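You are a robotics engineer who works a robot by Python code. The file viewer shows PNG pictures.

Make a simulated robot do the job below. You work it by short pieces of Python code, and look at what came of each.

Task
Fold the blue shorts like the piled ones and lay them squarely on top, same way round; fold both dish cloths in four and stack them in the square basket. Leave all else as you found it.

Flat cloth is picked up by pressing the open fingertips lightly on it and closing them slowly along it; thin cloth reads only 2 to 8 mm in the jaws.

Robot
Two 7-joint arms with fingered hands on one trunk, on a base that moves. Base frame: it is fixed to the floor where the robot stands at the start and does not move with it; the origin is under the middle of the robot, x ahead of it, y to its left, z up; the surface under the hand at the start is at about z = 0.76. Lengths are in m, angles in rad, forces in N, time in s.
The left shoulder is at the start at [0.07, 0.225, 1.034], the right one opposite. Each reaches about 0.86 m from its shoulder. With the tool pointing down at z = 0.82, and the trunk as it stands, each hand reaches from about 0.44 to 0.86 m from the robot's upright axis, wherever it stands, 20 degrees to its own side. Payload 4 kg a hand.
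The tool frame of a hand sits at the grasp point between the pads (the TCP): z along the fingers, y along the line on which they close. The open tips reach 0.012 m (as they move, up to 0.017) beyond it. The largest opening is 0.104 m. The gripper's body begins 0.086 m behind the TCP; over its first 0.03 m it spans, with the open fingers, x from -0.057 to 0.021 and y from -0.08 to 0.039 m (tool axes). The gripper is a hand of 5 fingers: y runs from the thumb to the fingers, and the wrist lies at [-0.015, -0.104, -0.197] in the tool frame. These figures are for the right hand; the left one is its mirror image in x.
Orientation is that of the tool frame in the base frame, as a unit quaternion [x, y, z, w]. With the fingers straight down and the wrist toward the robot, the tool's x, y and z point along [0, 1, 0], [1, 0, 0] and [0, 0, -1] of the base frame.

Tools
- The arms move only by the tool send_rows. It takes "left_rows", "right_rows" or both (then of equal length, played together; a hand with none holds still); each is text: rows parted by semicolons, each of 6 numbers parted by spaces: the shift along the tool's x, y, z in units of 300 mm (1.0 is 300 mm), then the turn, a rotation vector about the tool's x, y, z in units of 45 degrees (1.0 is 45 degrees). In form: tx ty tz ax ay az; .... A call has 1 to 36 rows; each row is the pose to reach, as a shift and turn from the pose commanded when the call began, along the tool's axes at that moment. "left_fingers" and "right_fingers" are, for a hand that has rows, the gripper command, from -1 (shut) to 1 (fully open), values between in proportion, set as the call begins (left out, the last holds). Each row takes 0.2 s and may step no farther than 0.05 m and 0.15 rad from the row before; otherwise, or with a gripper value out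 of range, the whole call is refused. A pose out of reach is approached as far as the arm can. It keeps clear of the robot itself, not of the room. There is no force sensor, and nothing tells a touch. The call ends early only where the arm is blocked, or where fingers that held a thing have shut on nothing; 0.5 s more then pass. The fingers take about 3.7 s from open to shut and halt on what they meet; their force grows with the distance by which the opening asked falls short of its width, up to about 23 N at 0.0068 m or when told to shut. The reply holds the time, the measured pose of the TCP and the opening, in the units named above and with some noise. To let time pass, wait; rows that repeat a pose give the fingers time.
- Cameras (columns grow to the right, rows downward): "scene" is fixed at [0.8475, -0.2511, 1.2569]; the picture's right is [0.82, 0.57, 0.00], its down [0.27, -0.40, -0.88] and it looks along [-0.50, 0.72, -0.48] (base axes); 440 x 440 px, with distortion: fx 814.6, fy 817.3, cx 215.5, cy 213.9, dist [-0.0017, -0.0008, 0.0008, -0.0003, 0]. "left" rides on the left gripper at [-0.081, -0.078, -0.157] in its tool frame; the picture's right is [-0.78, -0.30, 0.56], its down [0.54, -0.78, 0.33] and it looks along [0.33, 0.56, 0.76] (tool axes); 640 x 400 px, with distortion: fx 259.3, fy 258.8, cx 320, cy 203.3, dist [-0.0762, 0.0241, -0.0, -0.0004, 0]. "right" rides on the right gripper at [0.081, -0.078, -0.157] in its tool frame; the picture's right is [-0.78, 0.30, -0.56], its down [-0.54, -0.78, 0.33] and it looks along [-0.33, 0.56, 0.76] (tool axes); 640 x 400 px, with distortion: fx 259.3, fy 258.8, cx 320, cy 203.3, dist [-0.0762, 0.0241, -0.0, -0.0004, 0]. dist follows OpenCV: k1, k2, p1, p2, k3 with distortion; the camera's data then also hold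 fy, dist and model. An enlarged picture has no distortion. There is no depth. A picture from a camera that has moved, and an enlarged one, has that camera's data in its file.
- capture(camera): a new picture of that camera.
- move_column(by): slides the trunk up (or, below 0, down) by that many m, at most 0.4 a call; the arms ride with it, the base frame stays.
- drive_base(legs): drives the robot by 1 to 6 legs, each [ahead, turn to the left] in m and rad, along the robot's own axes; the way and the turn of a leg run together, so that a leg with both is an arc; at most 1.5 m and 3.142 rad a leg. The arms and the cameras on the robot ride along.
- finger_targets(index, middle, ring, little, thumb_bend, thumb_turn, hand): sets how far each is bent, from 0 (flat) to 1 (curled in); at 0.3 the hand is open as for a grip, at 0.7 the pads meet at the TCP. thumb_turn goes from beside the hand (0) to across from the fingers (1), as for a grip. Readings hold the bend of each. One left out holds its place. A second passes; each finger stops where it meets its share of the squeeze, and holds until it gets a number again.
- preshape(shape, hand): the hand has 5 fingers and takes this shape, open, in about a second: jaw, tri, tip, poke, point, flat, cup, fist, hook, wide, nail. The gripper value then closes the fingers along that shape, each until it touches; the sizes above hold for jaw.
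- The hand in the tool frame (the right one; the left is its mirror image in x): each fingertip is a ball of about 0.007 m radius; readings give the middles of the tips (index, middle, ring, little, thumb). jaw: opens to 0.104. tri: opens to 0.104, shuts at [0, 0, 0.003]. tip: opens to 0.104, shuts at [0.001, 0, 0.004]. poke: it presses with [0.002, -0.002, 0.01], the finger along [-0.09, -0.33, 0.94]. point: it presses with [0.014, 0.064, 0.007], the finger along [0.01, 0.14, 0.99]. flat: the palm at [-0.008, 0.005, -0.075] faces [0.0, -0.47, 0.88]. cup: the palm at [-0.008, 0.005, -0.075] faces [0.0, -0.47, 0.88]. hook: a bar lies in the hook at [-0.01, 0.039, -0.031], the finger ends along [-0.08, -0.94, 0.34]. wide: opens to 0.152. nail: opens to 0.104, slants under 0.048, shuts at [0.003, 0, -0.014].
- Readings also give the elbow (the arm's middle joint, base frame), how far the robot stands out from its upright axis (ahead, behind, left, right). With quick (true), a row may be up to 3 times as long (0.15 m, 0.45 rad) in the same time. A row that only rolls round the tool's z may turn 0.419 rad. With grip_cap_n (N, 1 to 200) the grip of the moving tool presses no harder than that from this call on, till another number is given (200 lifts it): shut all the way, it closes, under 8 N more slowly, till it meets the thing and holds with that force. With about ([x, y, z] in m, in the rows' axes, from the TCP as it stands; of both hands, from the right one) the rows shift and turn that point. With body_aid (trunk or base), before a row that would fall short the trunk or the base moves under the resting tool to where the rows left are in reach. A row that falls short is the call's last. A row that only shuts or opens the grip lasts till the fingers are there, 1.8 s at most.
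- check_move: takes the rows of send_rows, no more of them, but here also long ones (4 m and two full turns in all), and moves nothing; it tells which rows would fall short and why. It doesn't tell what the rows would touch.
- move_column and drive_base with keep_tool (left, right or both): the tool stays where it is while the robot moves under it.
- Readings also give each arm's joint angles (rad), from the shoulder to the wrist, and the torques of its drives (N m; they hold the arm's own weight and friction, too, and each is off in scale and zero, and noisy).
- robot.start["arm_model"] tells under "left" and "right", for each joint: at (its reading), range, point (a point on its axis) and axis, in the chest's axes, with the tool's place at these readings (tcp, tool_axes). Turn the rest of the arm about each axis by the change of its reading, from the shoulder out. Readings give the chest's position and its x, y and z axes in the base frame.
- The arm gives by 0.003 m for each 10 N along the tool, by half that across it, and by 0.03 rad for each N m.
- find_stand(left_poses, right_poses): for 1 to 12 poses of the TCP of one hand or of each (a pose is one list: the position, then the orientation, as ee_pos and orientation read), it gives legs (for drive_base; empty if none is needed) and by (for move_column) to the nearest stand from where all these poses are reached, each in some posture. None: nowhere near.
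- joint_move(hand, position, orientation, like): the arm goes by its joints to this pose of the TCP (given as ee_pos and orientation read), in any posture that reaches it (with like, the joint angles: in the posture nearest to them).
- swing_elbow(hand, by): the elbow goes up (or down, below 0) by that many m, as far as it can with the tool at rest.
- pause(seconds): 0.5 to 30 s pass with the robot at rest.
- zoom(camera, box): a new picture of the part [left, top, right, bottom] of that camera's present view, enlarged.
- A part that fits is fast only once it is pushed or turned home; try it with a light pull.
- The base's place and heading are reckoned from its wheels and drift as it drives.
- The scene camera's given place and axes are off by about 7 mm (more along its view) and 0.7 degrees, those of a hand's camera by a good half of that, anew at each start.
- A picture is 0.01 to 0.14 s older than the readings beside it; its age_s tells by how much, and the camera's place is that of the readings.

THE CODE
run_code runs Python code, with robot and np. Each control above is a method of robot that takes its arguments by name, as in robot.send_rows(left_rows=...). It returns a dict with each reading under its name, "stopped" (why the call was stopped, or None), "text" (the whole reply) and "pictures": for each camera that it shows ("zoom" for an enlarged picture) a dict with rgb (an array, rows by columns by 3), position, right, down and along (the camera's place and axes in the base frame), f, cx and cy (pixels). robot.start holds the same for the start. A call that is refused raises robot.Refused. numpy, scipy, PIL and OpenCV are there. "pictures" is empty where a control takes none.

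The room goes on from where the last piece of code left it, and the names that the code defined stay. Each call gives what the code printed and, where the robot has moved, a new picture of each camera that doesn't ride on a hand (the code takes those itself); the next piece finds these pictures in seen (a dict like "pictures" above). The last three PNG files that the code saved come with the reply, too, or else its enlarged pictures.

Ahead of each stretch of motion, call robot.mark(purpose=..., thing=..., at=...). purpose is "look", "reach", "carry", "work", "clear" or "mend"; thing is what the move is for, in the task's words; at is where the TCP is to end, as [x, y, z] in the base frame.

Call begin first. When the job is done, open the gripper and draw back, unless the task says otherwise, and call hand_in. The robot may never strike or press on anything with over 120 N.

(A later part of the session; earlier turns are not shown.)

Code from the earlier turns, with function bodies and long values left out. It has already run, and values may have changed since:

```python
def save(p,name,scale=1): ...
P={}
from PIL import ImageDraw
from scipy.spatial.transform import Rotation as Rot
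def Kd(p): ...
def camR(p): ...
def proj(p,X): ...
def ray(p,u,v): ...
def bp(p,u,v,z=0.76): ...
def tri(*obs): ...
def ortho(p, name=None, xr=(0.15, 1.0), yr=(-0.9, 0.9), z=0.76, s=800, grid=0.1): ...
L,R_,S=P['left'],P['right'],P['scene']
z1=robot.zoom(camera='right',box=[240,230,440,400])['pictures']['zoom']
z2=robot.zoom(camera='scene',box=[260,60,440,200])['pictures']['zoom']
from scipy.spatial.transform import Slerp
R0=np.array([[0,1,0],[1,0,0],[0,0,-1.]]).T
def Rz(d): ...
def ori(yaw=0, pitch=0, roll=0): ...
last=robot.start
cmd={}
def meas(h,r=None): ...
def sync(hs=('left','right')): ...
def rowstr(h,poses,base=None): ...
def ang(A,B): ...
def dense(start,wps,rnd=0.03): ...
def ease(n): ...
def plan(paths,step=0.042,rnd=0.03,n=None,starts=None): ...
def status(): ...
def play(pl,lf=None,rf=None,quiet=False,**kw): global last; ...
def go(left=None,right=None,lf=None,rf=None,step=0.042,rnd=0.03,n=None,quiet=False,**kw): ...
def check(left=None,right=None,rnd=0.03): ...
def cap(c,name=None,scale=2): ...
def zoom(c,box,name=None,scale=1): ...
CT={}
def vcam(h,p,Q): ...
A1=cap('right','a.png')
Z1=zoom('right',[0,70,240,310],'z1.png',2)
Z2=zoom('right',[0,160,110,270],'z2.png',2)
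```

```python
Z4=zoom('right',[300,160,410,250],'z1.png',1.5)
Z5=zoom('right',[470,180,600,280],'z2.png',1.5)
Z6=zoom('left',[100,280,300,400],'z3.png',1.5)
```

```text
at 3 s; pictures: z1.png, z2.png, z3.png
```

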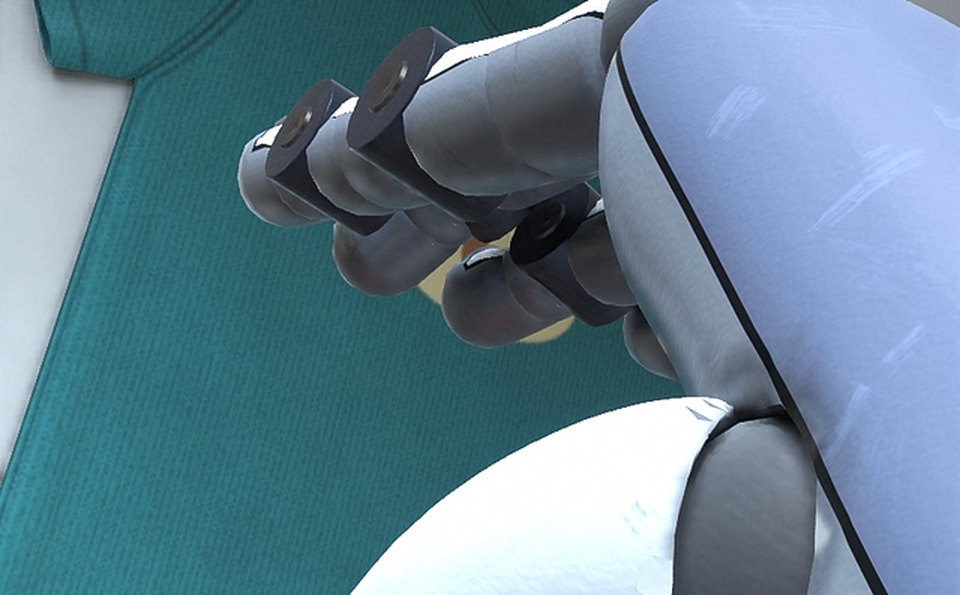

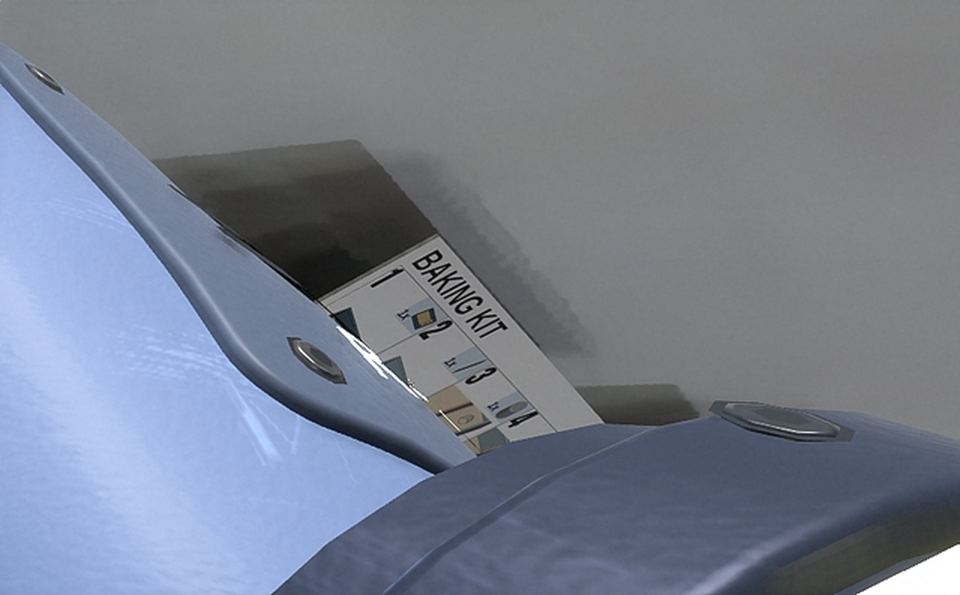

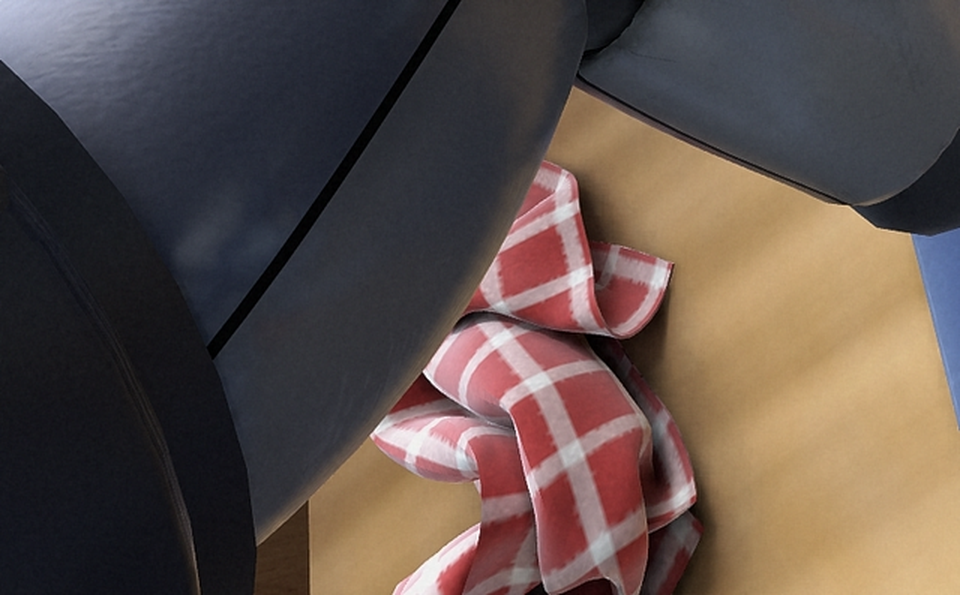

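```python
AM=robot.start['arm_model']
def rod(a,t):
    K=np.array([[0,-a[2],a[1]],[a[2],0,-a[0]],[-a[1],a[0],0]]); return np.eye(3)+np.sin(t)*K+(1-np.cos(t))*K@K
MD={h:dict(at=np.array(m['at']),rg=np.array(m['range']),pt=np.array(m['point']),ax=np.array(m['axis'])/np.linalg.norm(m['axis'],axis=1)[:,None],tcp=np.array(m['tcp']),Q=Rot.from_matrix(np.array(m['tool_axes']).T).as_matrix()) for h,m in AM.items()}
def fk(h,q):
    m=MD[h]; Rm=np.eye(3); t=np.zeros(3); pts=[];axs=[]
    for i in range(7):
        pts.append(Rm@m['pt'][i]+t); axs.append(Rm@m['ax'][i])
        Ri=rod(m['ax'][i],q[i]-m['at'][i]); t=t+Rm@(m['pt'][i]-Ri@m['pt'][i]); Rm=Rm@Ri
    return Rm@m['tcp']+t,Rm@m['Q'],np.array(pts),np.array(axs)
p,Q,pts,_=fk('right',last['right_joint angles']); print(p+last['chest position'],ang(Q,meas('right')[1]),pts+last['chest position'])
print(np.linalg.norm(np.diff(pts,axis=0),axis=1), Q.T@(pts[5]-p),Q.T@(pts[6]-p))
# table corners
c1=bp(A1,349/2,617/2); c1z=bp(Z1,624/2,782/2); print('right front corner',c1,c1z)
print('left front corner',bp(S,274,90),'left edge',bp(S,439,116),'front',bp(S,100,237))
print('front L',bp(L,815/2,798/2),bp(L,1275/2,537/2),'front R',bp(A1,2/2,537/2))
print('back',bp(L,445/2,307/2),bp(L,725/2,8/2),bp(R_,410/2,8/2),bp(R_,700/2,218/2))
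print('pile far-left top',tri((z1,270,46),(Z1,329/2,53/2)))
print('pile hem corner',tri((z1,180,379),(Z2,10/2,119/2)))
print('pile hem/side cross',tri((z1,300,390),(Z2,514/2,288/2)))
```

```text
[ 0.4794 -0.4203  1.1695] 0.003116655005000765 [[ 0.0696 -0.1552  1.0334]
 [ 0.0696 -0.2252  1.0334]
 [ 0.1059 -0.3119  1.0649]
 [ 0.2017 -0.5044  1.1516]
 [ 0.2677 -0.4885  1.2267]
 [ 0.396  -0.415   1.377 ]
 [ 0.4243 -0.4197  1.3301]]
[0.07   0.0991 0.2318 0.1013 0.2108 0.055 ] [-0.015  -0.1044 -0.1972] [-0.0151 -0.0713 -0.1533]
right front corner [ 0.3864 -0.4322  0.76  ] [ 0.3853 -0.433   0.76  ]
left front corner [0.1636 0.9225 0.76  ] left edge [0.4462 0.9709 0.76  ] front [0.2522 0.3678 0.76  ]
front L [0.2447 0.4589 0.76  ] [0.2843 0.1922 0.76  ] front R [ 0.3473 -0.1924  0.76  ]
back [0.9083 0.7095 0.76  ] [0.9901 0.1746 0.76  ] [0.9789 0.3091 0.76  ] [ 1.0295 -0.0579  0.76  ]
pile far-left top (array([ 0.6455, -0.0919,  0.7812]), [np.float64(0.0014800179492464852), np.float64(0.0014800179492464095)])
pile hem corner (array([ 0.4469, -0.1078,  0.7771]), [np.float64(0.0018086215231657356), np.float64(0.00180862152316567)])
pile hem/side cross (array([ 0.4599, -0.1865,  0.7813]), [np.float64(0.0011978534610739464), np.float64(0.0011978534610739776)])
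at 3 s; pictures: none, as the robot has not moved
```

```python
TH=8.9
def T2B(u,v,z=0.76): return Rz(TH)@np.array([u,v,z])
def B2T(p): return Rz(-TH)@np.array(p,float)
def bt(p,u,v,z=0.76): return B2T(bp(p,u,v,z))
def orthoT(p,name=None,ur=(0.25,1.05),vr=(-0.55,1.05),z=0.76,s=800,grid=0.1,marks=()):
    c=dict(p)
    for k in ('position','right','down','along'): c[k]=B2T(p[k])
    I=ortho(c,None,ur,vr,z,s,grid); d=ImageDraw.Draw(I)
    for m in marks:
        x,y=(vr[1]-m[1])*s,(ur[1]-m[0])*s; d.ellipse([x-4,y-4,x+4,y+4],outline=(255,0,255),width=2)
    if name: I.save(name)
    return I
orthoT(Z1,'a.png',(0.28,0.72),(-0.52,-0.08),0.781,2000,0.05)
for n,(u,v) in dict(farL=(329,53),farR=(802,314),waistR=(627,702),waistL=(188,581),hemL=(5,354),hemX=(235,430)).items(): print('pile',n,bt(Z1,u/2,v/2,0.781))
for n,(u,v) in dict(waistL=(529,272),waistR=(778,29),mid=(673,188),crotch=(800,307),Linner=(932,526),Louter=(604,741),Rinner=(1032,455),notch=(1113,29)).items(): print('L',n,bt(L,u/2,v/2,0.768))
for n,(u,v) in dict(waistR=(484,156),mid=(206,52),notch=(464,480),side=(403,799)).items(): print('R',n,bt(R_,u/2,v/2,0.768))
for n,(u,v) in dict(crotch=(271,346),Linner=(128,285),Louter=(229.5,180.5),Rinner=(92,318)).items(): print('S',n,bt(S,u,v,0.765))
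for pp in [(0.3853,-0.433),(0.1636,0.9225),(0.4462,0.9709),(0.2447,0.4589),(0.9083,0.7095),(1.0295,-0.0579)]: print(B2T([*pp,0.76]))
print('basket',B2T(tri((R_,716/2,212/2),(R_,716/2,212/2+1))[0]) if 0 else '')
for z in (0.84,0.86): print([bt(A1,u/2,v/2,z)[:2] for u,v in [(236,78),(480,243),(560,112)]], bt(R_,716/2,212/2,z),bt(R_,868/2,322/2,z))
orthoT(A1,'b.png',(0.65,1.1),(-0.55,-0.1),0.85,2000,0.05)
```

```text
pile farL [ 0.6252 -0.1905  0.781 ]
pile farR [ 0.6219 -0.4635  0.781 ]
pile waistR [ 0.3551 -0.4672  0.781 ]
pile waistL [ 0.3575 -0.2748  0.781 ]
pile hemL [ 0.4251 -0.1783  0.781 ]
pile hemX [ 0.4261 -0.2554  0.781 ]
L waistL [0.8963 0.4135 0.768 ]
L waistR [0.8788 0.0254 0.768 ]
L mid [0.8095 0.2227 0.768 ]
L crotch [0.5857 0.2226 0.768 ]
L Linner [0.3995 0.2603 0.768 ]
L Louter [0.4041 0.5399 0.768 ]
L Rinner [0.3989 0.1912 0.768 ]
L notch [ 0.5879 -0.0611  0.768 ]
R waistR [0.8816 0.0293 0.768 ]
R mid [0.8179 0.2236 0.768 ]
R notch [ 0.5932 -0.0576  0.768 ]
R side [ 0.4084 -0.0847  0.768 ]
S crotch [0.5738 0.2127 0.765 ]
S Linner [0.3942 0.2436 0.765 ]
S Louter [0.3871 0.5211 0.765 ]
S Rinner [0.3922 0.1761 0.765 ]
[ 0.3137 -0.4874  0.76  ]
[0.3044 0.8861 0.76  ]
[0.591  0.8902 0.76  ]
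[0.3128 0.4155 0.76  ]
[1.0071 0.5604 0.76  ]
[ 1.0081 -0.2165  0.76  ]
basket 
[array([ 0.7037, -0.1991]), array([ 0.6929, -0.4407]), array([ 0.9274, -0.455 ])] [ 0.9164 -0.1837  0.84  ] [ 0.9264 -0.4303  0.84  ]
[array([ 0.6896, -0.2067]), array([ 0.6793, -0.4384]), array([ 0.9041, -0.452 ])] [ 0.8857 -0.1698  0.86  ] [ 0.895  -0.3991  0.86  ]
at 3 s; pictures: a.png, b.png
```

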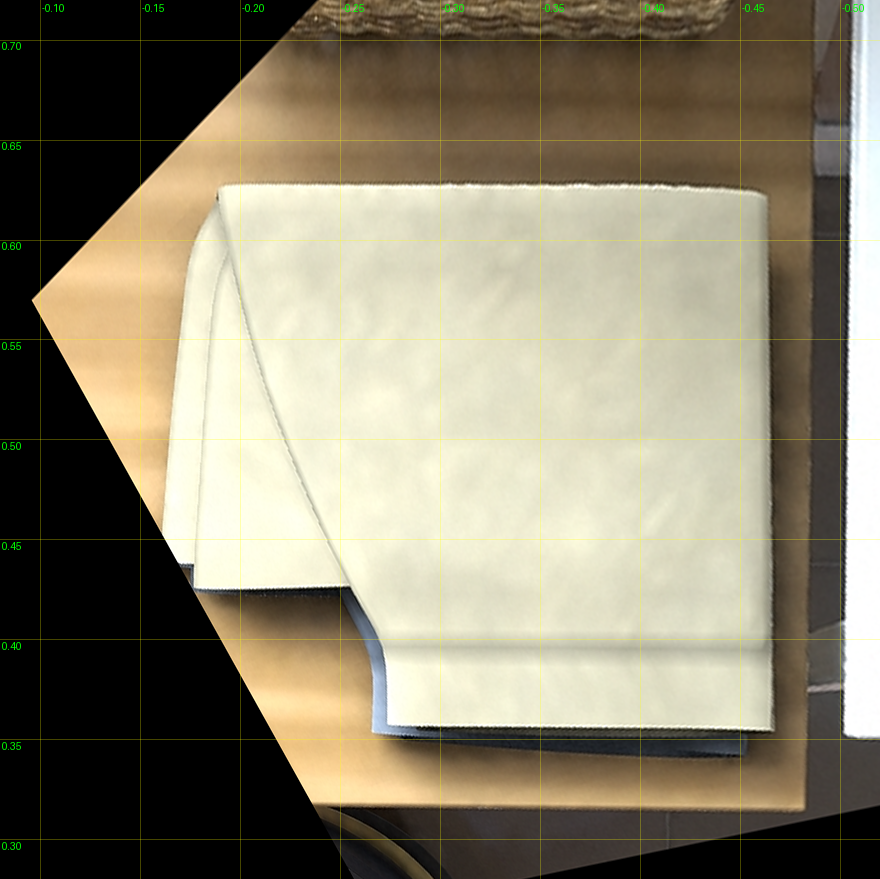

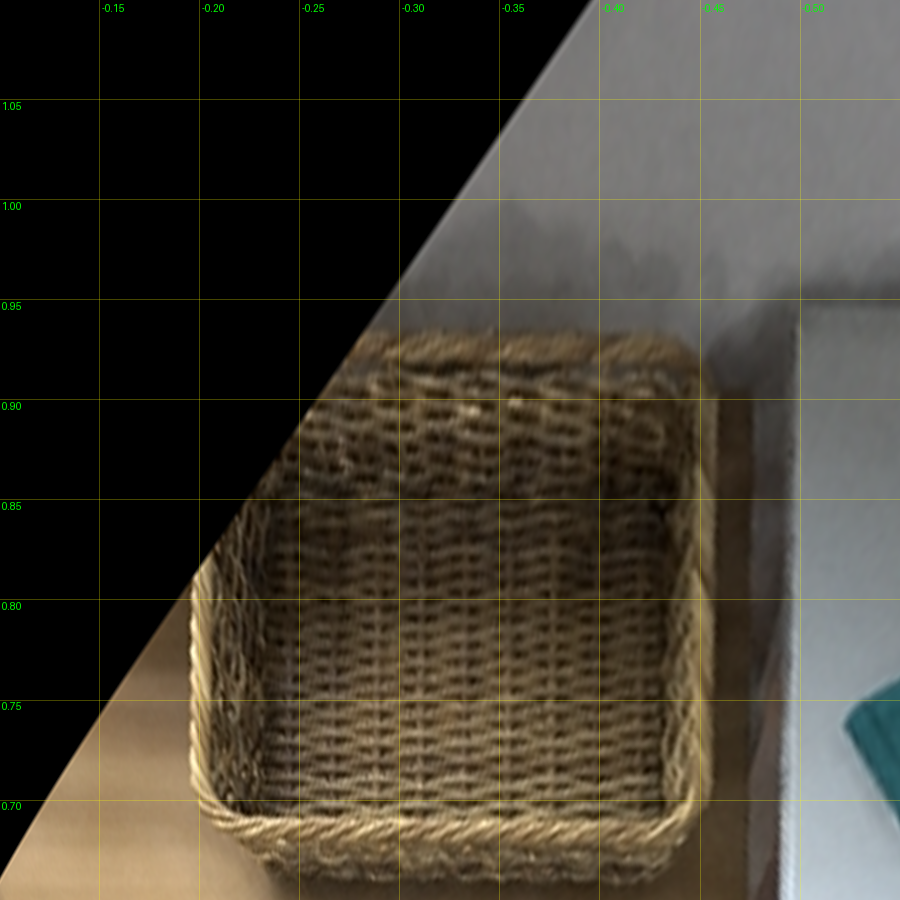

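```python
from scipy.optimize import least_squares
def ik(h,p,Q,q0,w=0.01,qref=None,it=60):
    # p,Q in chest frame
    m=MD[h]; q=np.array(q0,float); lo,hi=m['rg'][:,0]+0.03,m['rg'][:,1]-0.03; mid=(lo+hi)/2; half=(hi-lo)/2
    for k in range(it):
        pp,QQ,pts,ax=fk(h,q)
        e=np.concatenate([p-pp,0.3*Rot.from_matrix(Q@QQ.T).as_rotvec()])
        J=np.vstack([np.cross(ax,pp-pts).T,0.3*ax.T])
        x=(q-mid)/half; W=1/(1+8*x**8)
        Jp=(W[:,None]*J.T)@np.linalg.inv((J*W)@J.T+1e-4*np.eye(6))
        g=-0.15*x**5 if k<it-8 else np.zeros(7)
        dq=Jp@e+(np.eye(7)-Jp@J)@g
        dq*=min(1,0.3/np.abs(dq).max()) if np.abs(dq).max()>0 else 1
        q=np.clip(q+dq,lo,hi)
        if np.abs(dq).max()<1e-3: break
    pp,QQ,pts,ax=fk(h,q)
    return q,np.linalg.norm(p-pp),ang(Q,QQ),pts
def toChest(pT,QT,st):
    ub,vb,hd,dz=st
    return Rz(-hd)@(np.array(pT)-[ub,vb,1.0335+dz]),Rz(-hd)@QT
qL=np.array(last['left_joint angles']);qR=np.array(last['right_joint angles'])
for h,q0,sg in (('left',qL,1),('right',qR,-1)):
  for pos in ([0.6,0.15*sg,0.77],[0.45,0.0,0.77]):
    print(h,pos)
    for d in (1,-1):
        q=q0
        for yaw in np.arange(0,d*181,d*30):
            q,e,a,pts=ik(h,*toChest(pos,ori(yaw),(0,0,0,0)),q)
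            print('  ',yaw,np.round(q,2),'%.3f %.3f'%(e,a),np.round(pts[3],2))
            if e>0.01: break
```

```text
left [0.6, 0.15, 0.77]
   0 [ 1.14  0.67 -1.2   1.78  0.71 -1.37  1.03] 0.000 0.000 [ 0.32  0.42 -0.11]
   30 [ 1.53  0.56 -1.72  1.7   0.87 -1.5   1.75] 0.000 0.000 [ 0.36  0.38 -0.01]
   60 [ 1.69  0.35 -1.95  1.5   1.18 -1.63  2.22] 0.000 0.000 [0.38 0.32 0.03]
   90 [ 1.73  0.18 -2.08  1.21  1.54 -1.72  2.54] 0.000 0.000 [0.4  0.27 0.04]
   120 [ 1.71  0.04 -2.2   0.86  1.88 -1.82  2.78] 0.000 0.001 [0.4  0.22 0.03]
   150 [ 1.62 -0.07 -2.34  0.45  2.23 -1.95  2.97] 0.001 0.037 [0.4  0.19 0.  ]
   180 [ 1.46 -0.15 -2.15  0.06  2.22 -1.98  2.97] 0.042 0.397 [ 0.39  0.16 -0.04]
   0 [ 1.14  0.67 -1.2   1.78  0.71 -1.37  1.03] 0.000 0.000 [ 0.32  0.42 -0.11]
   -30 [ 1.15  0.76 -1.2   1.7   1.05 -1.08  0.39] 0.000 0.000 [ 0.3   0.44 -0.1 ]
   -60 [ 1.16  0.72 -1.15  1.5   1.5  -1.08 -0.4 ] 0.000 0.000 [ 0.31  0.43 -0.1 ]
   -90 [ 1.21  0.59 -1.13  1.21  1.77 -1.35 -1.08] 0.000 0.000 [ 0.34  0.39 -0.09]
   -120 [ 1.39  0.42 -1.39  0.85  2.02 -1.61 -1.67] 0.000 0.000 [ 0.37  0.34 -0.05]
   -150 [ 1.51  0.17 -1.76  0.47  2.2  -1.86 -2.28] 0.000 0.002 [ 0.4   0.26 -0.02]
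   -180 [ 1.51 -0.07 -2.08  0.18  2.21 -1.98 -2.89] 0.014 0.077 [ 0.4   0.19 -0.03]
left [0.45, 0.0, 0.77]
   0 [ 1.59  0.33 -1.82  2.1   0.84 -1.52  1.86] 0.000 0.000 [0.39 0.31 0.  ]
   30 [ 1.77  0.11 -1.96  1.95  1.17 -1.62  2.4 ] 0.000 0.000 [0.39 0.24 0.06]
   60 [ 1.85 -0.05 -2.05  1.73  1.55 -1.65  2.76] 0.000 0.001 [0.39 0.19 0.08]
   90 [ 2.   -0.24 -2.28  1.5   2.07 -1.52  2.96] 0.000 0.002 [0.36 0.13 0.12]
   120 [ 2.09 -0.37 -2.54  1.3   2.64 -1.45  2.97] 0.014 0.105 [0.34 0.09 0.14]
   0 [ 1.59  0.33 -1.82  2.1   0.84 -1.52  1.86] 0.000 0.000 [0.39 0.31 0.  ]
   -30 [ 1.36  0.53 -1.58  2.14  0.77 -1.28  1.17] 0.000 0.000 [ 0.36  0.38 -0.06]
   -60 [ 1.25  0.62 -1.43  2.04  1.08 -1.04  0.4 ] 0.000 0.000 [ 0.34  0.4  -0.08]
   -90 [ 1.2   0.57 -1.32  1.85  1.52 -1.09 -0.4 ] 0.000 0.000 [ 0.34  0.39 -0.1 ]
   -120 [ 1.23  0.45 -1.31  1.61  1.81 -1.33 -1.02] 0.000 0.000 [ 0.36  0.35 -0.1 ]
   -150 [ 1.39  0.3  -1.5   1.39  2.04 -1.54 -1.55] 0.000 0.000 [ 0.39  0.3  -0.06]
   -180 [ 1.55  0.13 -1.76  1.24  2.18 -1.69 -2.06] 0.000 0.000 [ 0.4   0.25 -0.01]
right [0.6, -0.15, 0.77]
   0 [ 1.58  0.7  -1.78  1.78 -2.24  1.12 -1.85] 0.000 0.000 [ 0.33 -0.42 -0.  ]
   30 [ 1.67  0.77 -1.91  1.7  -1.9   0.72 -2.54] 0.000 0.001 [ 0.32 -0.44  0.02]
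   60 [ 1.27  0.74 -1.3   1.49 -1.57  1.   -2.97] 0.023 0.561 [ 0.32 -0.43 -0.07]
   0 [ 1.58  0.7  -1.78  1.78 -2.24  1.12 -1.85] 0.000 0.000 [ 0.33 -0.42 -0.  ]
   -30 [ 1.66  0.53 -1.9   1.7  -2.18  1.41 -1.31] 0.000 0.000 [ 0.36 -0.38  0.02]
   -60 [ 1.72  0.34 -2.    1.5  -1.92  1.59 -0.9 ] 0.000 0.000 [ 0.38 -0.32  0.04]
   -90 [ 1.74  0.17 -2.1   1.21 -1.59  1.71 -0.6 ] 0.000 0.000 [ 0.39 -0.26  0.05]
   -120 [ 1.7   0.05 -2.17  0.86 -1.29  1.83 -0.35] 0.000 0.001 [ 0.4  -0.22  0.03]
   -150 [ 1.6  -0.04 -2.2   0.48 -1.04  1.96 -0.1 ] 0.001 0.003 [ 0.4 -0.2 -0. ]
   -180 [ 1.52 -0.07 -2.2   0.18 -0.81  1.98  0.24] 0.012 0.068 [ 0.4  -0.19 -0.03]
right [0.45, 0.0, 0.77]
   0 [ 1.73  0.29 -1.95  2.1  -2.24  1.41 -1.18] 0.000 0.000 [ 0.39 -0.3   0.04]
   30 [ 1.58  0.51 -1.81  2.14 -2.33  1.14 -1.82] 0.000 0.000 [ 0.37 -0.37 -0.  ]
   60 [ 1.74  0.56 -1.99  2.04 -1.99  0.65 -2.48] 0.000 0.000 [ 0.36 -0.38  0.04]
   90 [ 1.3   0.57 -1.43  1.84 -1.57  1.01 -2.97] 0.023 0.551 [ 0.35 -0.39 -0.07]
   0 [ 1.73  0.29 -1.95  2.1  -2.24  1.41 -1.18] 0.000 0.000 [ 0.39 -0.3   0.04]
   -30 [ 1.84  0.08 -2.02  1.95 -1.93  1.55 -0.71] 0.000 0.000 [ 0.39 -0.23  0.08]
   -60 [ 1.87 -0.06 -2.06  1.73 -1.58  1.63 -0.38] 0.000 0.000 [ 0.39 -0.19  0.09]
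   -90 [ 1.85 -0.13 -2.09  1.5  -1.28  1.7  -0.1 ] 0.000 0.000 [ 0.39 -0.17  0.08]
   -120 [ 1.8  -0.13 -2.1   1.3  -1.03  1.75  0.21] 0.000 0.001 [ 0.39 -0.17  0.06]
   -150 [ 1.73 -0.05 -2.05  1.2  -0.86  1.73  0.58] 0.000 0.000 [ 0.4  -0.19  0.04]
   -180 [ 1.64  0.11 -1.91  1.24 -0.82  1.61  1.02] 0.000 0.000 [ 0.4  -0.24  0.02]
at 3 s; pictures: none, as the robot has not moved
```

```python
def segd(a,b,c,d):
    t=np.linspace(0,1,9)[:,None]; A=a+t*(b-a); e=d-c
    s=np.clip((A-c)@e/(e@e+1e-12),0,1)[:,None]
    return np.linalg.norm(A-(c+s*e),axis=1).min()
def caps(h,q):
    p,Q,pts,_=fk(h,q); sg=1 if h=='right' else -1
    f=lambda x,y,z:p+Q@np.array([sg*x,y,z])
    return [(pts[1],pts[3],0.06),(pts[3],pts[5],0.052),(pts[5],f(-0.015,-0.01,-0.09),0.045),(f(-0.017,0,-0.08),f(-0.017,0,-0.02),0.04),(f(0.081,-0.078,-0.157),f(0.07,-0.085,-0.17),0.03)]
def clearance(ql,qr):
    A=caps('left',ql);B=caps('right',qr)
    d=min(segd(a,b,c,e)-r-s for a,b,r in A for c,e,s in B)
    body=min(segd(a,b,np.array([0,0,0.1]),np.array([0,0,-0.5]))-r-0.14 for a,b,r in A[1:]+B[1:])
    return d,body
QN=np.array([1.3,0.6,-1.45,1.7,0.8,-1.35,1.1])
def evalpath(st,Lp,Rp,verbose=False,q0=None):
    ql,qr=q0 or (QN,QN); worst=[0,9,9,9]; 
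    for l,r in zip(Lp,Rp):
        ql,el,al,_=ik('left',*toChest(*l,st),ql,it=30); qr,er,ar,_=ik('right',*toChest(*r,st),qr,it=30)
        d,b=clearance(ql,qr)
        worst=[max(worst[0],el+al*.1,er+ar*.1),min(worst[1],d),min(worst[2],b),min(worst[3],ql[3],qr[3])]
        if verbose: print(np.round(ql,2),np.round(qr,2),'%.3f %.3f clr %.3f %.3f'%(el+al*.1,er+ar*.1,d,b))
    return np.round(worst,3)
def fold1(n=5,ry=(10,15),rr=(0,0),rp=(0,25),ly=(-10,0),lr=(0,-45)):
    Lp=[];Rp=[]
    for s in np.linspace(0,1,n):
        a=np.pi*s; li=lambda x:x[0]+(x[1]-x[0])*s
        Rp.append(([0.835,0.222-0.175*np.cos(a),0.772+0.15*np.sin(a)],ori(li(ry),li(rp),li(rr))))
        Lp.append(([0.445,0.222-0.288*np.cos(a),0.772+0.24*np.sin(a)],ori(li(ly),0,li(lr))))
    return Lp,Rp
Lp,Rp=fold1()
import time; t0=time.time()
for ub,vb in [(0,0),(0.025,0.03),(0.025,0.08),(0.025,0.13)]:
    for hd in (30,45,55):
        for dz in (0,0.06):
            print((ub,vb,hd,dz),evalpath((ub,vb,hd,dz),Lp,Rp))
print(time.time()-t0)
```

```text
(0, 0, 30, 0) [ 0.07  -0.01   0.133  0.065]
(0, 0, 30, 0.06) [0.084 0.023 0.121 0.065]
(0, 0, 45, 0) [0.139 0.06  0.135 0.099]
(0, 0, 45, 0.06) [0.127 0.038 0.101 0.065]
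(0, 0, 55, 0) [0.229 0.071 0.116 0.065]
(0, 0, 55, 0.06) [0.213 0.053 0.063 0.065]
(0.025, 0.03, 30, 0) [0.033 0.    0.118 0.158]
(0.025, 0.03, 30, 0.06) [0.05  0.029 0.097 0.204]
(0.025, 0.03, 45, 0) [0.169 0.041 0.113 0.71 ]
(0.025, 0.03, 45, 0.06) [0.15  0.016 0.067 0.514]
(0.025, 0.03, 55, 0) [0.25  0.058 0.07  0.125]
(0.025, 0.03, 55, 0.06) [0.221 0.039 0.007 0.065]
(0.025, 0.08, 30, 0) [0.121 0.045 0.124 0.261]
(0.025, 0.08, 30, 0.06) [0.107 0.022 0.098 0.065]
(0.025, 0.08, 45, 0) [0.254 0.048 0.093 0.997]
(0.025, 0.08, 45, 0.06) [0.232 0.028 0.031 0.87 ]
(0.025, 0.08, 55, 0) [ 0.322  0.087 -0.023  0.644]
(0.025, 0.08, 55, 0.06) [ 0.284  0.063 -0.073  0.395]
(0.025, 0.13, 30, 0) [0.215 0.025 0.111 0.768]
(0.025, 0.13, 30, 0.06) [ 0.204 -0.005  0.089  0.594]
(0.025, 0.13, 45, 0) [0.337 0.09  0.039 1.198]
(0.025, 0.13, 45, 0.06) [ 0.308  0.066 -0.029  1.091]
(0.025, 0.13, 55, 0) [ 0.369  0.115 -0.176  0.936]
(0.025, 0.13, 55, 0.06) [ 0.335  0.084 -0.168  0.795]
4.200541734695435
at 3 s; pictures: none, as the robot has not moved
```

```python
for st in [(0.025,0.03,30,0.0),(0.025,0.03,35,0.0),(0.025,0.0,35,0.0)]:
  for ly in (-10,-40,-70):
    Lp,Rp=fold1(3,ly=(ly,0),ry=(15,30),rp=(0,35))
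    print(st,ly); evalpath(st,Lp,Rp,True)
```

```text
(0.025, 0.03, 30, 0.0) -10
[ 1.24 -0.37 -1.58  1.59  0.65 -1.49  1.26] [ 1.3   0.81 -1.29  1.14  0.98 -1.04  0.67] 0.023 0.000 clr 0.002 0.118
[ 1.58  0.48 -1.08  1.88  1.49 -1.34  0.94] [ 1.5   0.51 -1.26  1.08  0.76 -1.04  0.77] 0.000 0.000 clr 0.169 0.221
[ 0.91  0.72 -0.76  1.15  1.89 -1.22 -0.18] [ 1.3  -0.13 -1.32  0.12  0.03 -0.26  1.3 ] 0.000 0.008 clr 0.202 0.225
(0.025, 0.03, 30, 0.0) -40
[ 1.28 -0.29 -1.57  1.6   0.89 -1.16  0.72] [ 1.3   0.81 -1.29  1.14  0.98 -1.04  0.67] 0.000 0.000 clr 0.027 0.139
[ 1.58  0.46 -1.09  1.75  1.69 -1.31  0.58] [ 1.5   0.51 -1.26  1.08  0.76 -1.04  0.77] 0.000 0.000 clr 0.158 0.232
[ 0.91  0.73 -0.77  1.15  1.89 -1.21 -0.18] [ 1.3  -0.13 -1.32  0.12  0.03 -0.26  1.3 ] 0.000 0.008 clr 0.202 0.225
(0.025, 0.03, 30, 0.0) -70
[ 1.32 -0.27 -1.55  1.45  1.35 -0.98 -0.04] [ 1.3   0.81 -1.29  1.14  0.98 -1.04  0.67] 0.000 0.000 clr 0.074 0.151
[ 1.58  0.41 -1.1   1.6   1.87 -1.35  0.24] [ 1.5   0.51 -1.26  1.08  0.76 -1.04  0.77] 0.000 0.000 clr 0.147 0.247
[ 0.92  0.73 -0.79  1.15  1.91 -1.21 -0.19] [ 1.3  -0.13 -1.32  0.12  0.03 -0.26  1.3 ] 0.000 0.008 clr 0.202 0.225
(0.025, 0.03, 35, 0.0) -10
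[ 1.19 -0.37 -1.57  1.55  0.62 -1.49  1.19] [ 1.27  0.97 -1.28  1.24  0.99 -1.03  0.72] 0.075 0.000 clr 0.033 0.122
[ 1.57  0.36 -1.08  1.8   1.48 -1.33  0.88] [ 1.47  0.67 -1.24  1.2   0.75 -1.08  0.81] 0.000 0.000 clr 0.169 0.221
[ 0.99  0.58 -0.8   1.03  1.84 -1.26 -0.21] [ 1.23  0.14 -1.24  0.52 -0.01 -0.46  1.28] 0.000 0.000 clr 0.203 0.266
(0.025, 0.03, 35, 0.0) -40
[ 1.27 -0.37 -1.57  1.53  0.91 -1.14  0.65] [ 1.27  0.97 -1.28  1.24  0.99 -1.03  0.72] 0.004 0.000 clr 0.025 0.132
[ 1.58  0.33 -1.09  1.67  1.68 -1.31  0.53] [ 1.47  0.67 -1.24  1.2   0.75 -1.08  0.81] 0.000 0.000 clr 0.158 0.232
[ 0.99  0.58 -0.81  1.03  1.85 -1.25 -0.22] [ 1.23  0.14 -1.24  0.52 -0.01 -0.46  1.28] 0.000 0.000 clr 0.203 0.266
(0.025, 0.03, 35, 0.0) -70
[ 1.32 -0.37 -1.56  1.37  1.39 -0.98 -0.12] [ 1.27  0.97 -1.28  1.24  0.99 -1.03  0.72] 0.001 0.000 clr 0.067 0.151
[ 1.59  0.28 -1.11  1.51  1.88 -1.36  0.18] [ 1.47  0.67 -1.24  1.2   0.75 -1.08  0.81] 0.000 0.000 clr 0.147 0.247
[ 1.    0.59 -0.83  1.03  1.87 -1.24 -0.22] [ 1.23  0.14 -1.24  0.52 -0.01 -0.46  1.28] 0.000 0.000 clr 0.203 0.266
(0.025, 0.0, 35, 0.0) -10
[ 1.24 -0.37 -1.58  1.61  0.66 -1.46  1.2 ] [ 1.28  0.9  -1.29  1.2   0.97 -1.05  0.74] 0.017 0.000 clr 0.008 0.114
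[ 1.57  0.42 -1.08  1.77  1.53 -1.33  0.8 ] [ 1.49  0.58 -1.25  1.11  0.73 -1.07  0.82] 0.000 0.000 clr 0.169 0.236
[ 1.04  0.54 -0.79  0.86  1.86 -1.32 -0.31] [ 1.3  -0.08 -1.29  0.12 -0.01 -0.29  1.33] 0.000 0.007 clr 0.203 0.235
(0.025, 0.0, 35, 0.0) -40
[ 1.28 -0.29 -1.57  1.6   0.93 -1.12  0.63] [ 1.28  0.9  -1.29  1.2   0.97 -1.05  0.74] 0.000 0.000 clr 0.037 0.139
[ 1.58  0.39 -1.1   1.64  1.73 -1.31  0.45] [ 1.49  0.58 -1.25  1.11  0.73 -1.07  0.82] 0.000 0.000 clr 0.158 0.248
[ 1.05  0.55 -0.81  0.86  1.87 -1.32 -0.32] [ 1.3  -0.08 -1.29  0.12 -0.01 -0.29  1.33] 0.000 0.007 clr 0.203 0.235
(0.025, 0.0, 35, 0.0) -70
[ 1.32 -0.29 -1.55  1.43  1.41 -0.98 -0.15] [ 1.28  0.9  -1.29  1.2   0.97 -1.05  0.74] 0.000 0.000 clr 0.085 0.148
[ 1.59  0.33 -1.11  1.48  1.91 -1.38  0.11] [ 1.49  0.58 -1.25  1.11  0.73 -1.07  0.82] 0.000 0.000 clr 0.147 0.264
[ 1.05  0.55 -0.82  0.86  1.88 -1.31 -0.32] [ 1.3  -0.08 -1.29  0.12 -0.01 -0.29  1.33] 0.000 0.007 clr 0.203 0.235
at 3 s; pictures: none, as the robot has not moved
```

```python
def drive(legs,**kw):
    global last
    last=robot.drive_base(legs=[[float(a),float(b)] for a,b in legs],**kw)
    if not kw.get('keep_tool'): sync()
    else:
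        sync()
    status(); print('stand',stand()); return last
def stand():
    x,y,h=last['robot x, y, heading']; c=B2T(last['chest position'])
    return (round(c[0],4),round(c[1],4),round(np.degrees(h)-TH,2),round(c[2]-1.0335,4))
robot.mark(purpose='reach',thing='blue shorts',at=[0.63,-0.08,1.17])
drive([[0,np.radians(34)]])
B1=cap('left','a.png'); B2=cap('right','b.png')
```

```text
left [0.0885 0.5368 0.9666] err mm [0. 0. 0.] ang 0.000 w 0.1037 q [0.024, 1.265, 0.723, 2.29, 1.433, -1.791, 0.511] elb [-0.229, 0.501, 0.947]
right [ 0.6328 -0.0828  1.1697] err mm [0. 0. 0.] ang 0.000 w 0.1037 q [2.283, 1.063, -1.428, 1.424, -1.614, 1.899, -2.85] elb [0.448, -0.307, 1.152]
t 5.5 base [-0.0006, 0.0018, 0.59] chest [0.0, 0.0003, 1.0334] stopped None
stand (np.float64(0.0), np.float64(0.0003), np.float64(24.9), np.float64(-0.0001))
at 5 s; pictures: scene, a.png, b.png
```

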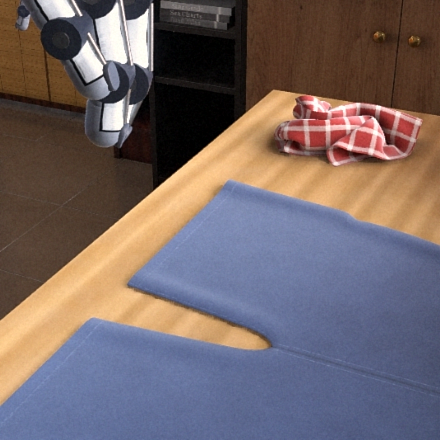

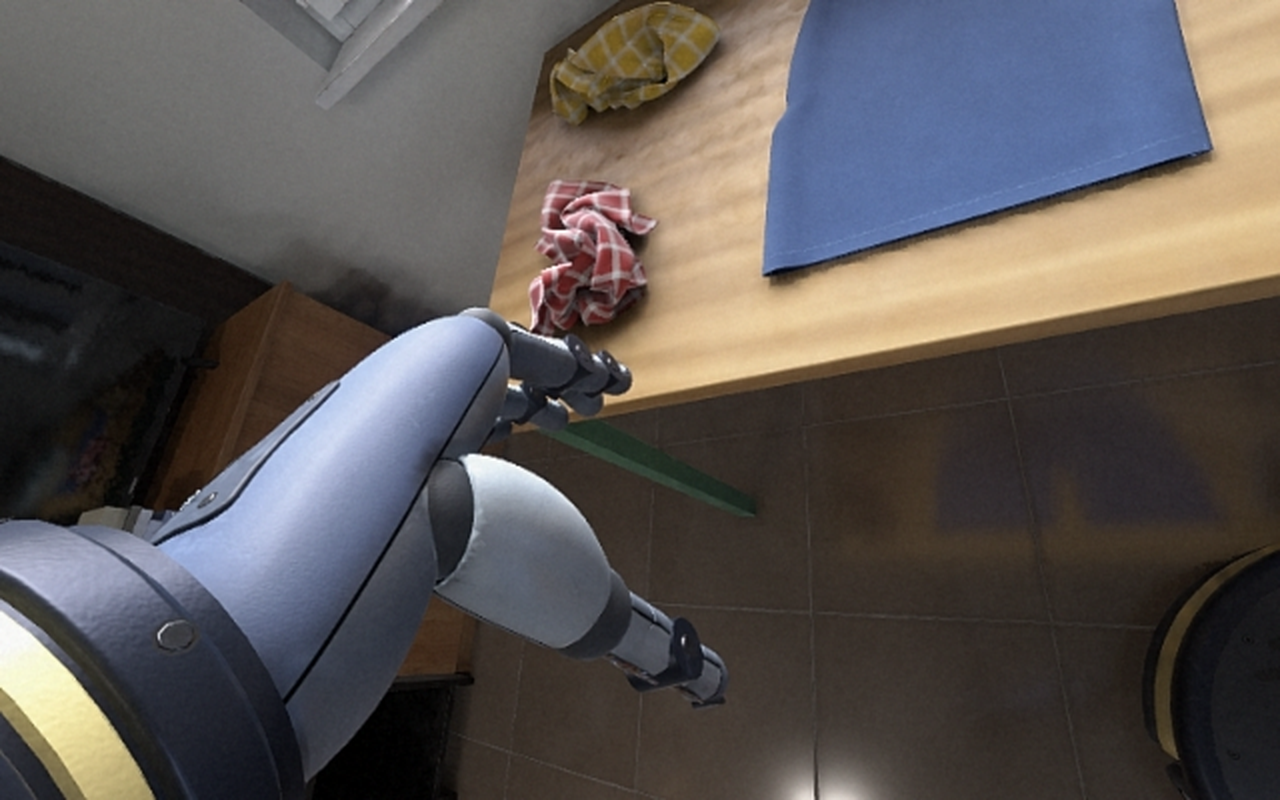

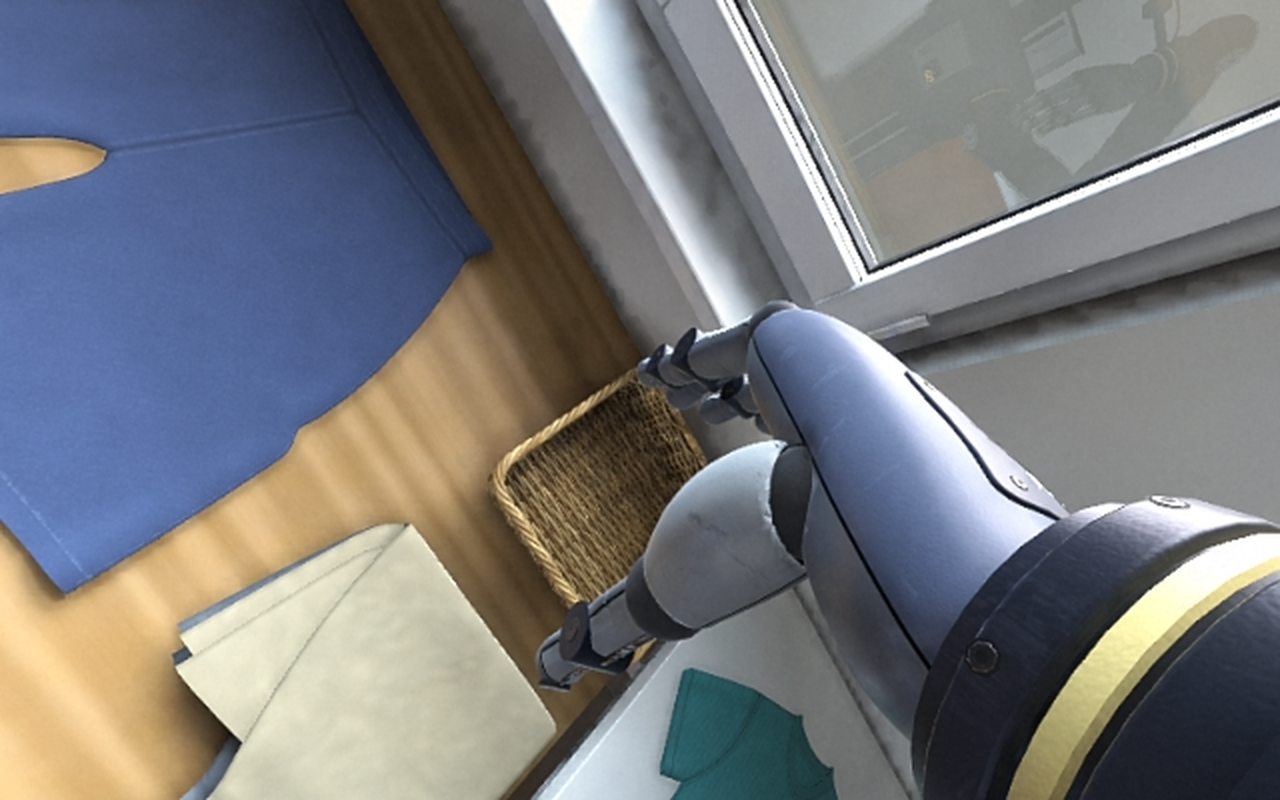

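```python
ZB=zoom('right',[0,230,140,360],'a.png',2)
ZC=zoom('right',[150,40,280,150],'b.png',2)
ZD=zoom('left',[250,0,410,180],'c.png',2)
```

```text
at 5 s; pictures: a.png, b.png, c.png
```

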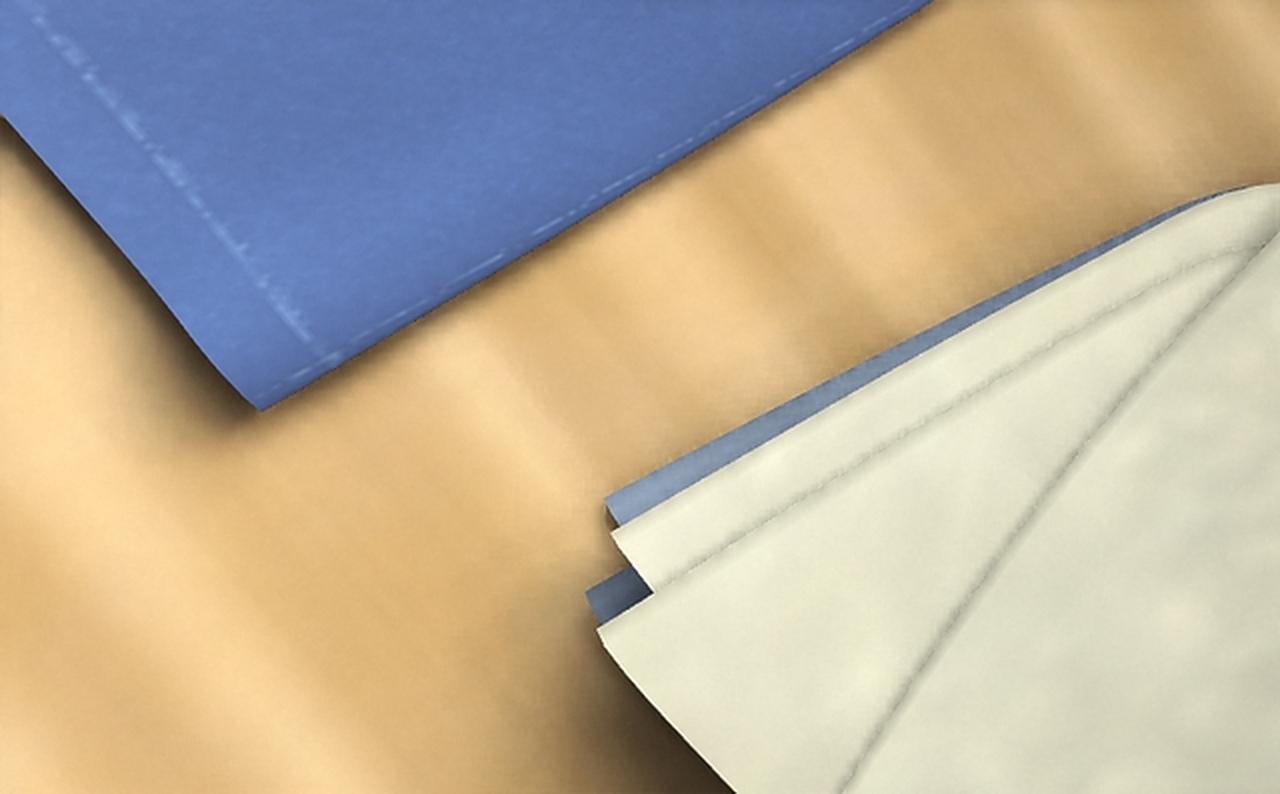

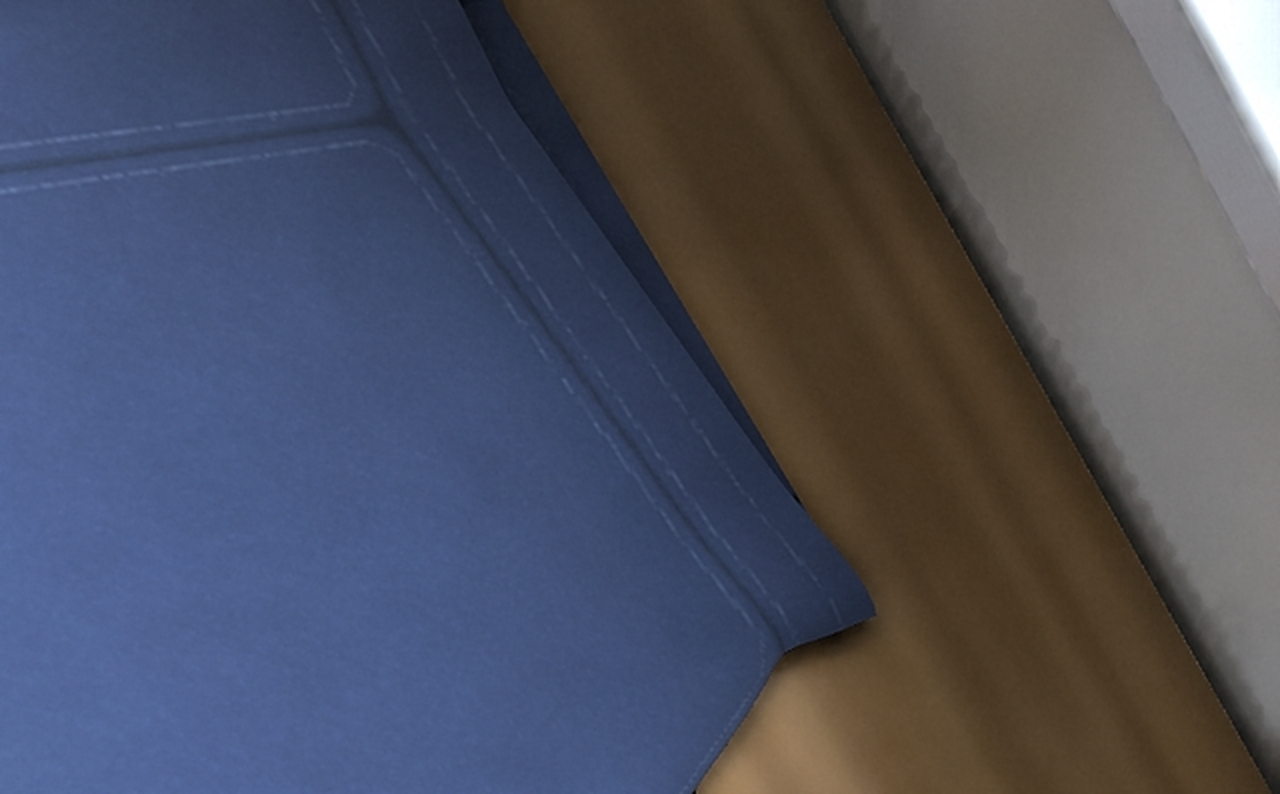

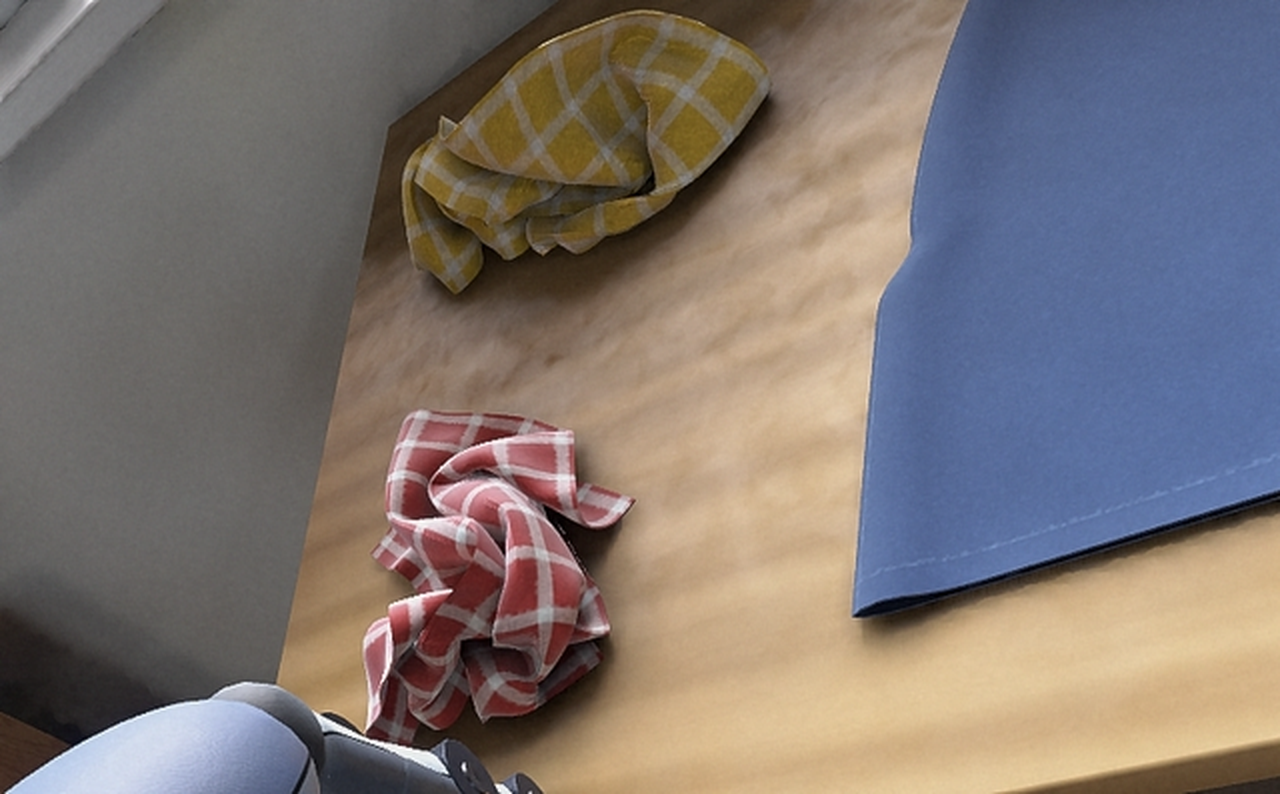

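```python
OBS={
'waistR':[(L,'left',0,389,14.5),(R_,'right',0,242,78),(ZC,'right',1,438,307)],
'mid':[(L,'left',0,336.5,94),(R_,'right',0,103,26),(ZC,'right',1,192.5,61)],
'bandR':[(L,'left',0,400,19.5),(R_,'right',0,236,93),(ZC,'right',1,392,326)],
'crotch':[(L,'left',0,400,153.5),(S,'scene',0,271.5,346),(B2,'right',1,53,77)],
'Linner':[(L,'left',0,466,263),(S,'scene',0,128,285),(B1,'left',1,606,75)],
'Louter':[(L,'left',0,302,370.5),(S,'scene',0,229.5,180.5),(ZD,'left',1,426.5,308)],
'notch':[(L,'left',0,556.5,14.5),(R_,'right',0,232,240),(B2,'right',1,148.5,214.5)],
'pfarL':[(z1,'right',0,270.5,46.5),(Z1,'right',0,164.5,26.5),(B2,'right',1,204,262)],
'phem':[(z1,'right',0,180.5,379.5),(Z2,'right',0,5,59.5),(ZB,'right',1,298.5,315)],
'phem2':[(z1,'right',0,155.5,345.5),(ZB,'right',1,305.5,266.5)],
'pgrey':[(z1,'right',0,132.5,336.5),(ZB,'right',1,302.5,249)],
'pX':[(z1,'right',0,300.5,390.5),(Z2,'right',0,257,144),(B2,'right',1,121.5,370.5)],
'pfarR':[(Z1,'right',0,401,157),(B2,'right',1,278,365.5)],
'redc':[(Z6,'left',0,448.7,175.3),(z2,'scene',0,184.5,307.5),(ZD,'left',1,317,250)],
'Rinner':[(L,'left',0,516,227.5),(S,'scene',0,92,318.5)],
}
CAL={'left':np.zeros(6),'right':np.zeros(6),'scene':np.zeros(6)}
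def corr(p,c,x=None,b=None):
    x=CAL[c] if x is None else x
    M=camR(p); q=dict(p); pos=np.array(p['position'])+M.T@x[:3]; M2=Rot.from_rotvec(x[3:]).as_matrix()@M
    if b is not None:
        Rb=Rz(np.degrees(b[2])); pos=Rb@pos+[b[0],b[1],0]; M2=M2@Rb.T
    q['position']=pos; q['right'],q['down'],q['along']=M2; return q
names=list(OBS)
X0=np.array([tri(*[(p,u-.5,v-.5) for p,c,b,u,v in OBS[n]])[0] for n in names])
def res(x):
    cal={'left':x[:6],'right':x[6:12],'scene':x[12:18]}; bb=x[18:21]; X=x[21:].reshape(-1,3); r=[]
    for n,Xi in zip(names,X):
        for p,c,b,u,v in OBS[n]:
            q=corr(p,c,cal[c],bb if b else None); d=np.linalg.norm(Xi-q['position'])
            sig=np.hypot(0.6,0.0008/d*p['f'])
            r+=list((proj(q,Xi)[0]-[u-.5,v-.5])/sig)
    r+=list(x[:3]/0.0025)+list(x[3:6]/0.005)+list(x[6:9]/0.0025)+list(x[9:12]/0.005)+list(x[12:15]/[0.005,0.005,0.01])+list(x[15:18]/0.008)+list(bb/[0.003,0.003,0.01])
    return np.array(r)
sol=least_squares(res,np.concatenate([np.zeros(21),X0.ravel()]),loss='soft_l1')
x=sol.x; print(x[:6],x[6:12],x[12:18],x[18:21],np.sqrt(np.mean(sol.fun**2)))
cov=np.linalg.inv(sol.jac.T@sol.jac); sd=np.sqrt(np.diag(cov))
for i,n in enumerate(names): print(n,B2T(x[21+3*i:24+3*i]),sd[21+3*i:24+3*i])
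print(np.round(sol.fun,1))
```

```text
[ 0.0008 -0.0001  0.0007  0.0032  0.0018  0.0029] [ 0.0003  0.0026 -0.0008 -0.0019  0.003   0.0053] [ 0.0012 -0.0036 -0.0061 -0.0012 -0.0187 -0.0063] [ 0.0013 -0.0009  0.0053] 0.6129735609453684
waistR [0.8754 0.03   0.7706] [0.0031 0.0025 0.0036]
mid [0.8139 0.2253 0.7667] [0.0028 0.0026 0.0034]
bandR [0.8363 0.0288 0.7685] [0.003  0.0024 0.0034]
crotch [0.5869 0.2233 0.7666] [0.0023 0.0024 0.0029]
Linner [0.4018 0.2603 0.7637] [0.0024 0.0023 0.0027]
Louter [0.403  0.5425 0.7652] [0.0028 0.0026 0.0031]
notch [ 0.588  -0.0568  0.771 ] [0.0025 0.0024 0.0032]
pfarL [ 0.6195 -0.1892  0.7821] [0.0025 0.0025 0.0028]
phem [ 0.4213 -0.1762  0.7777] [0.0024 0.0025 0.0027]
phem2 [ 0.4343 -0.1575  0.7757] [0.0024 0.0026 0.0037]
pgrey [ 0.4352 -0.15    0.7594] [0.0024 0.0026 0.0038]
pX [ 0.4227 -0.2554  0.7816] [0.0025 0.0026 0.0028]
pfarR [ 0.6169 -0.461   0.7839] [0.0031 0.0028 0.0045]
redc [0.5176 0.6598 0.7591] [0.0029 0.0031 0.0033]
Rinner [0.4006 0.1906 0.764 ] [0.0024 0.0023 0.0032]
[ 0.3  0.3  1.4  0.5 -0.1 -0.9 -0.8 -0.1  0.5  0.6 -0.2 -0.3  1.5  0.1 -0.5 -0.2  0.3 -0.2  0.4  0.2  0.3 -0.3  0.   0.1 -0.5 -0.7 -1.2 -0.  -0.1  0.2  0.1
  1.3  1.3 -0.1  0.5 -0.2 -0.4 -0.2 -0.1  1.6  0.3 -0.2 -0.2 -0.2 -0.5  0.2  1.8  0.8  0.2 -0.4 -0.2  0.3  0.   0.  -0.   0.1  0.  -0.   0.  -0.3 -0.2  0.2
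 -0.7  0.2  0.3 -0.9 -0.2  1.9 -0.2  0.1  0.3 -0.   0.2  0.1 -0.1  0.2 -0.5 -0.3 -0.1 -0.  -0.1  0.   0.3 -0.   0.3  0.6  0.4  0.6  0.1  1.1 -0.3 -0.4  0.6
  1.1  0.2 -0.7 -0.6 -0.2 -2.3 -0.8  0.4 -0.3  0.5]
at 5 s; pictures: none, as the robot has not moved
```

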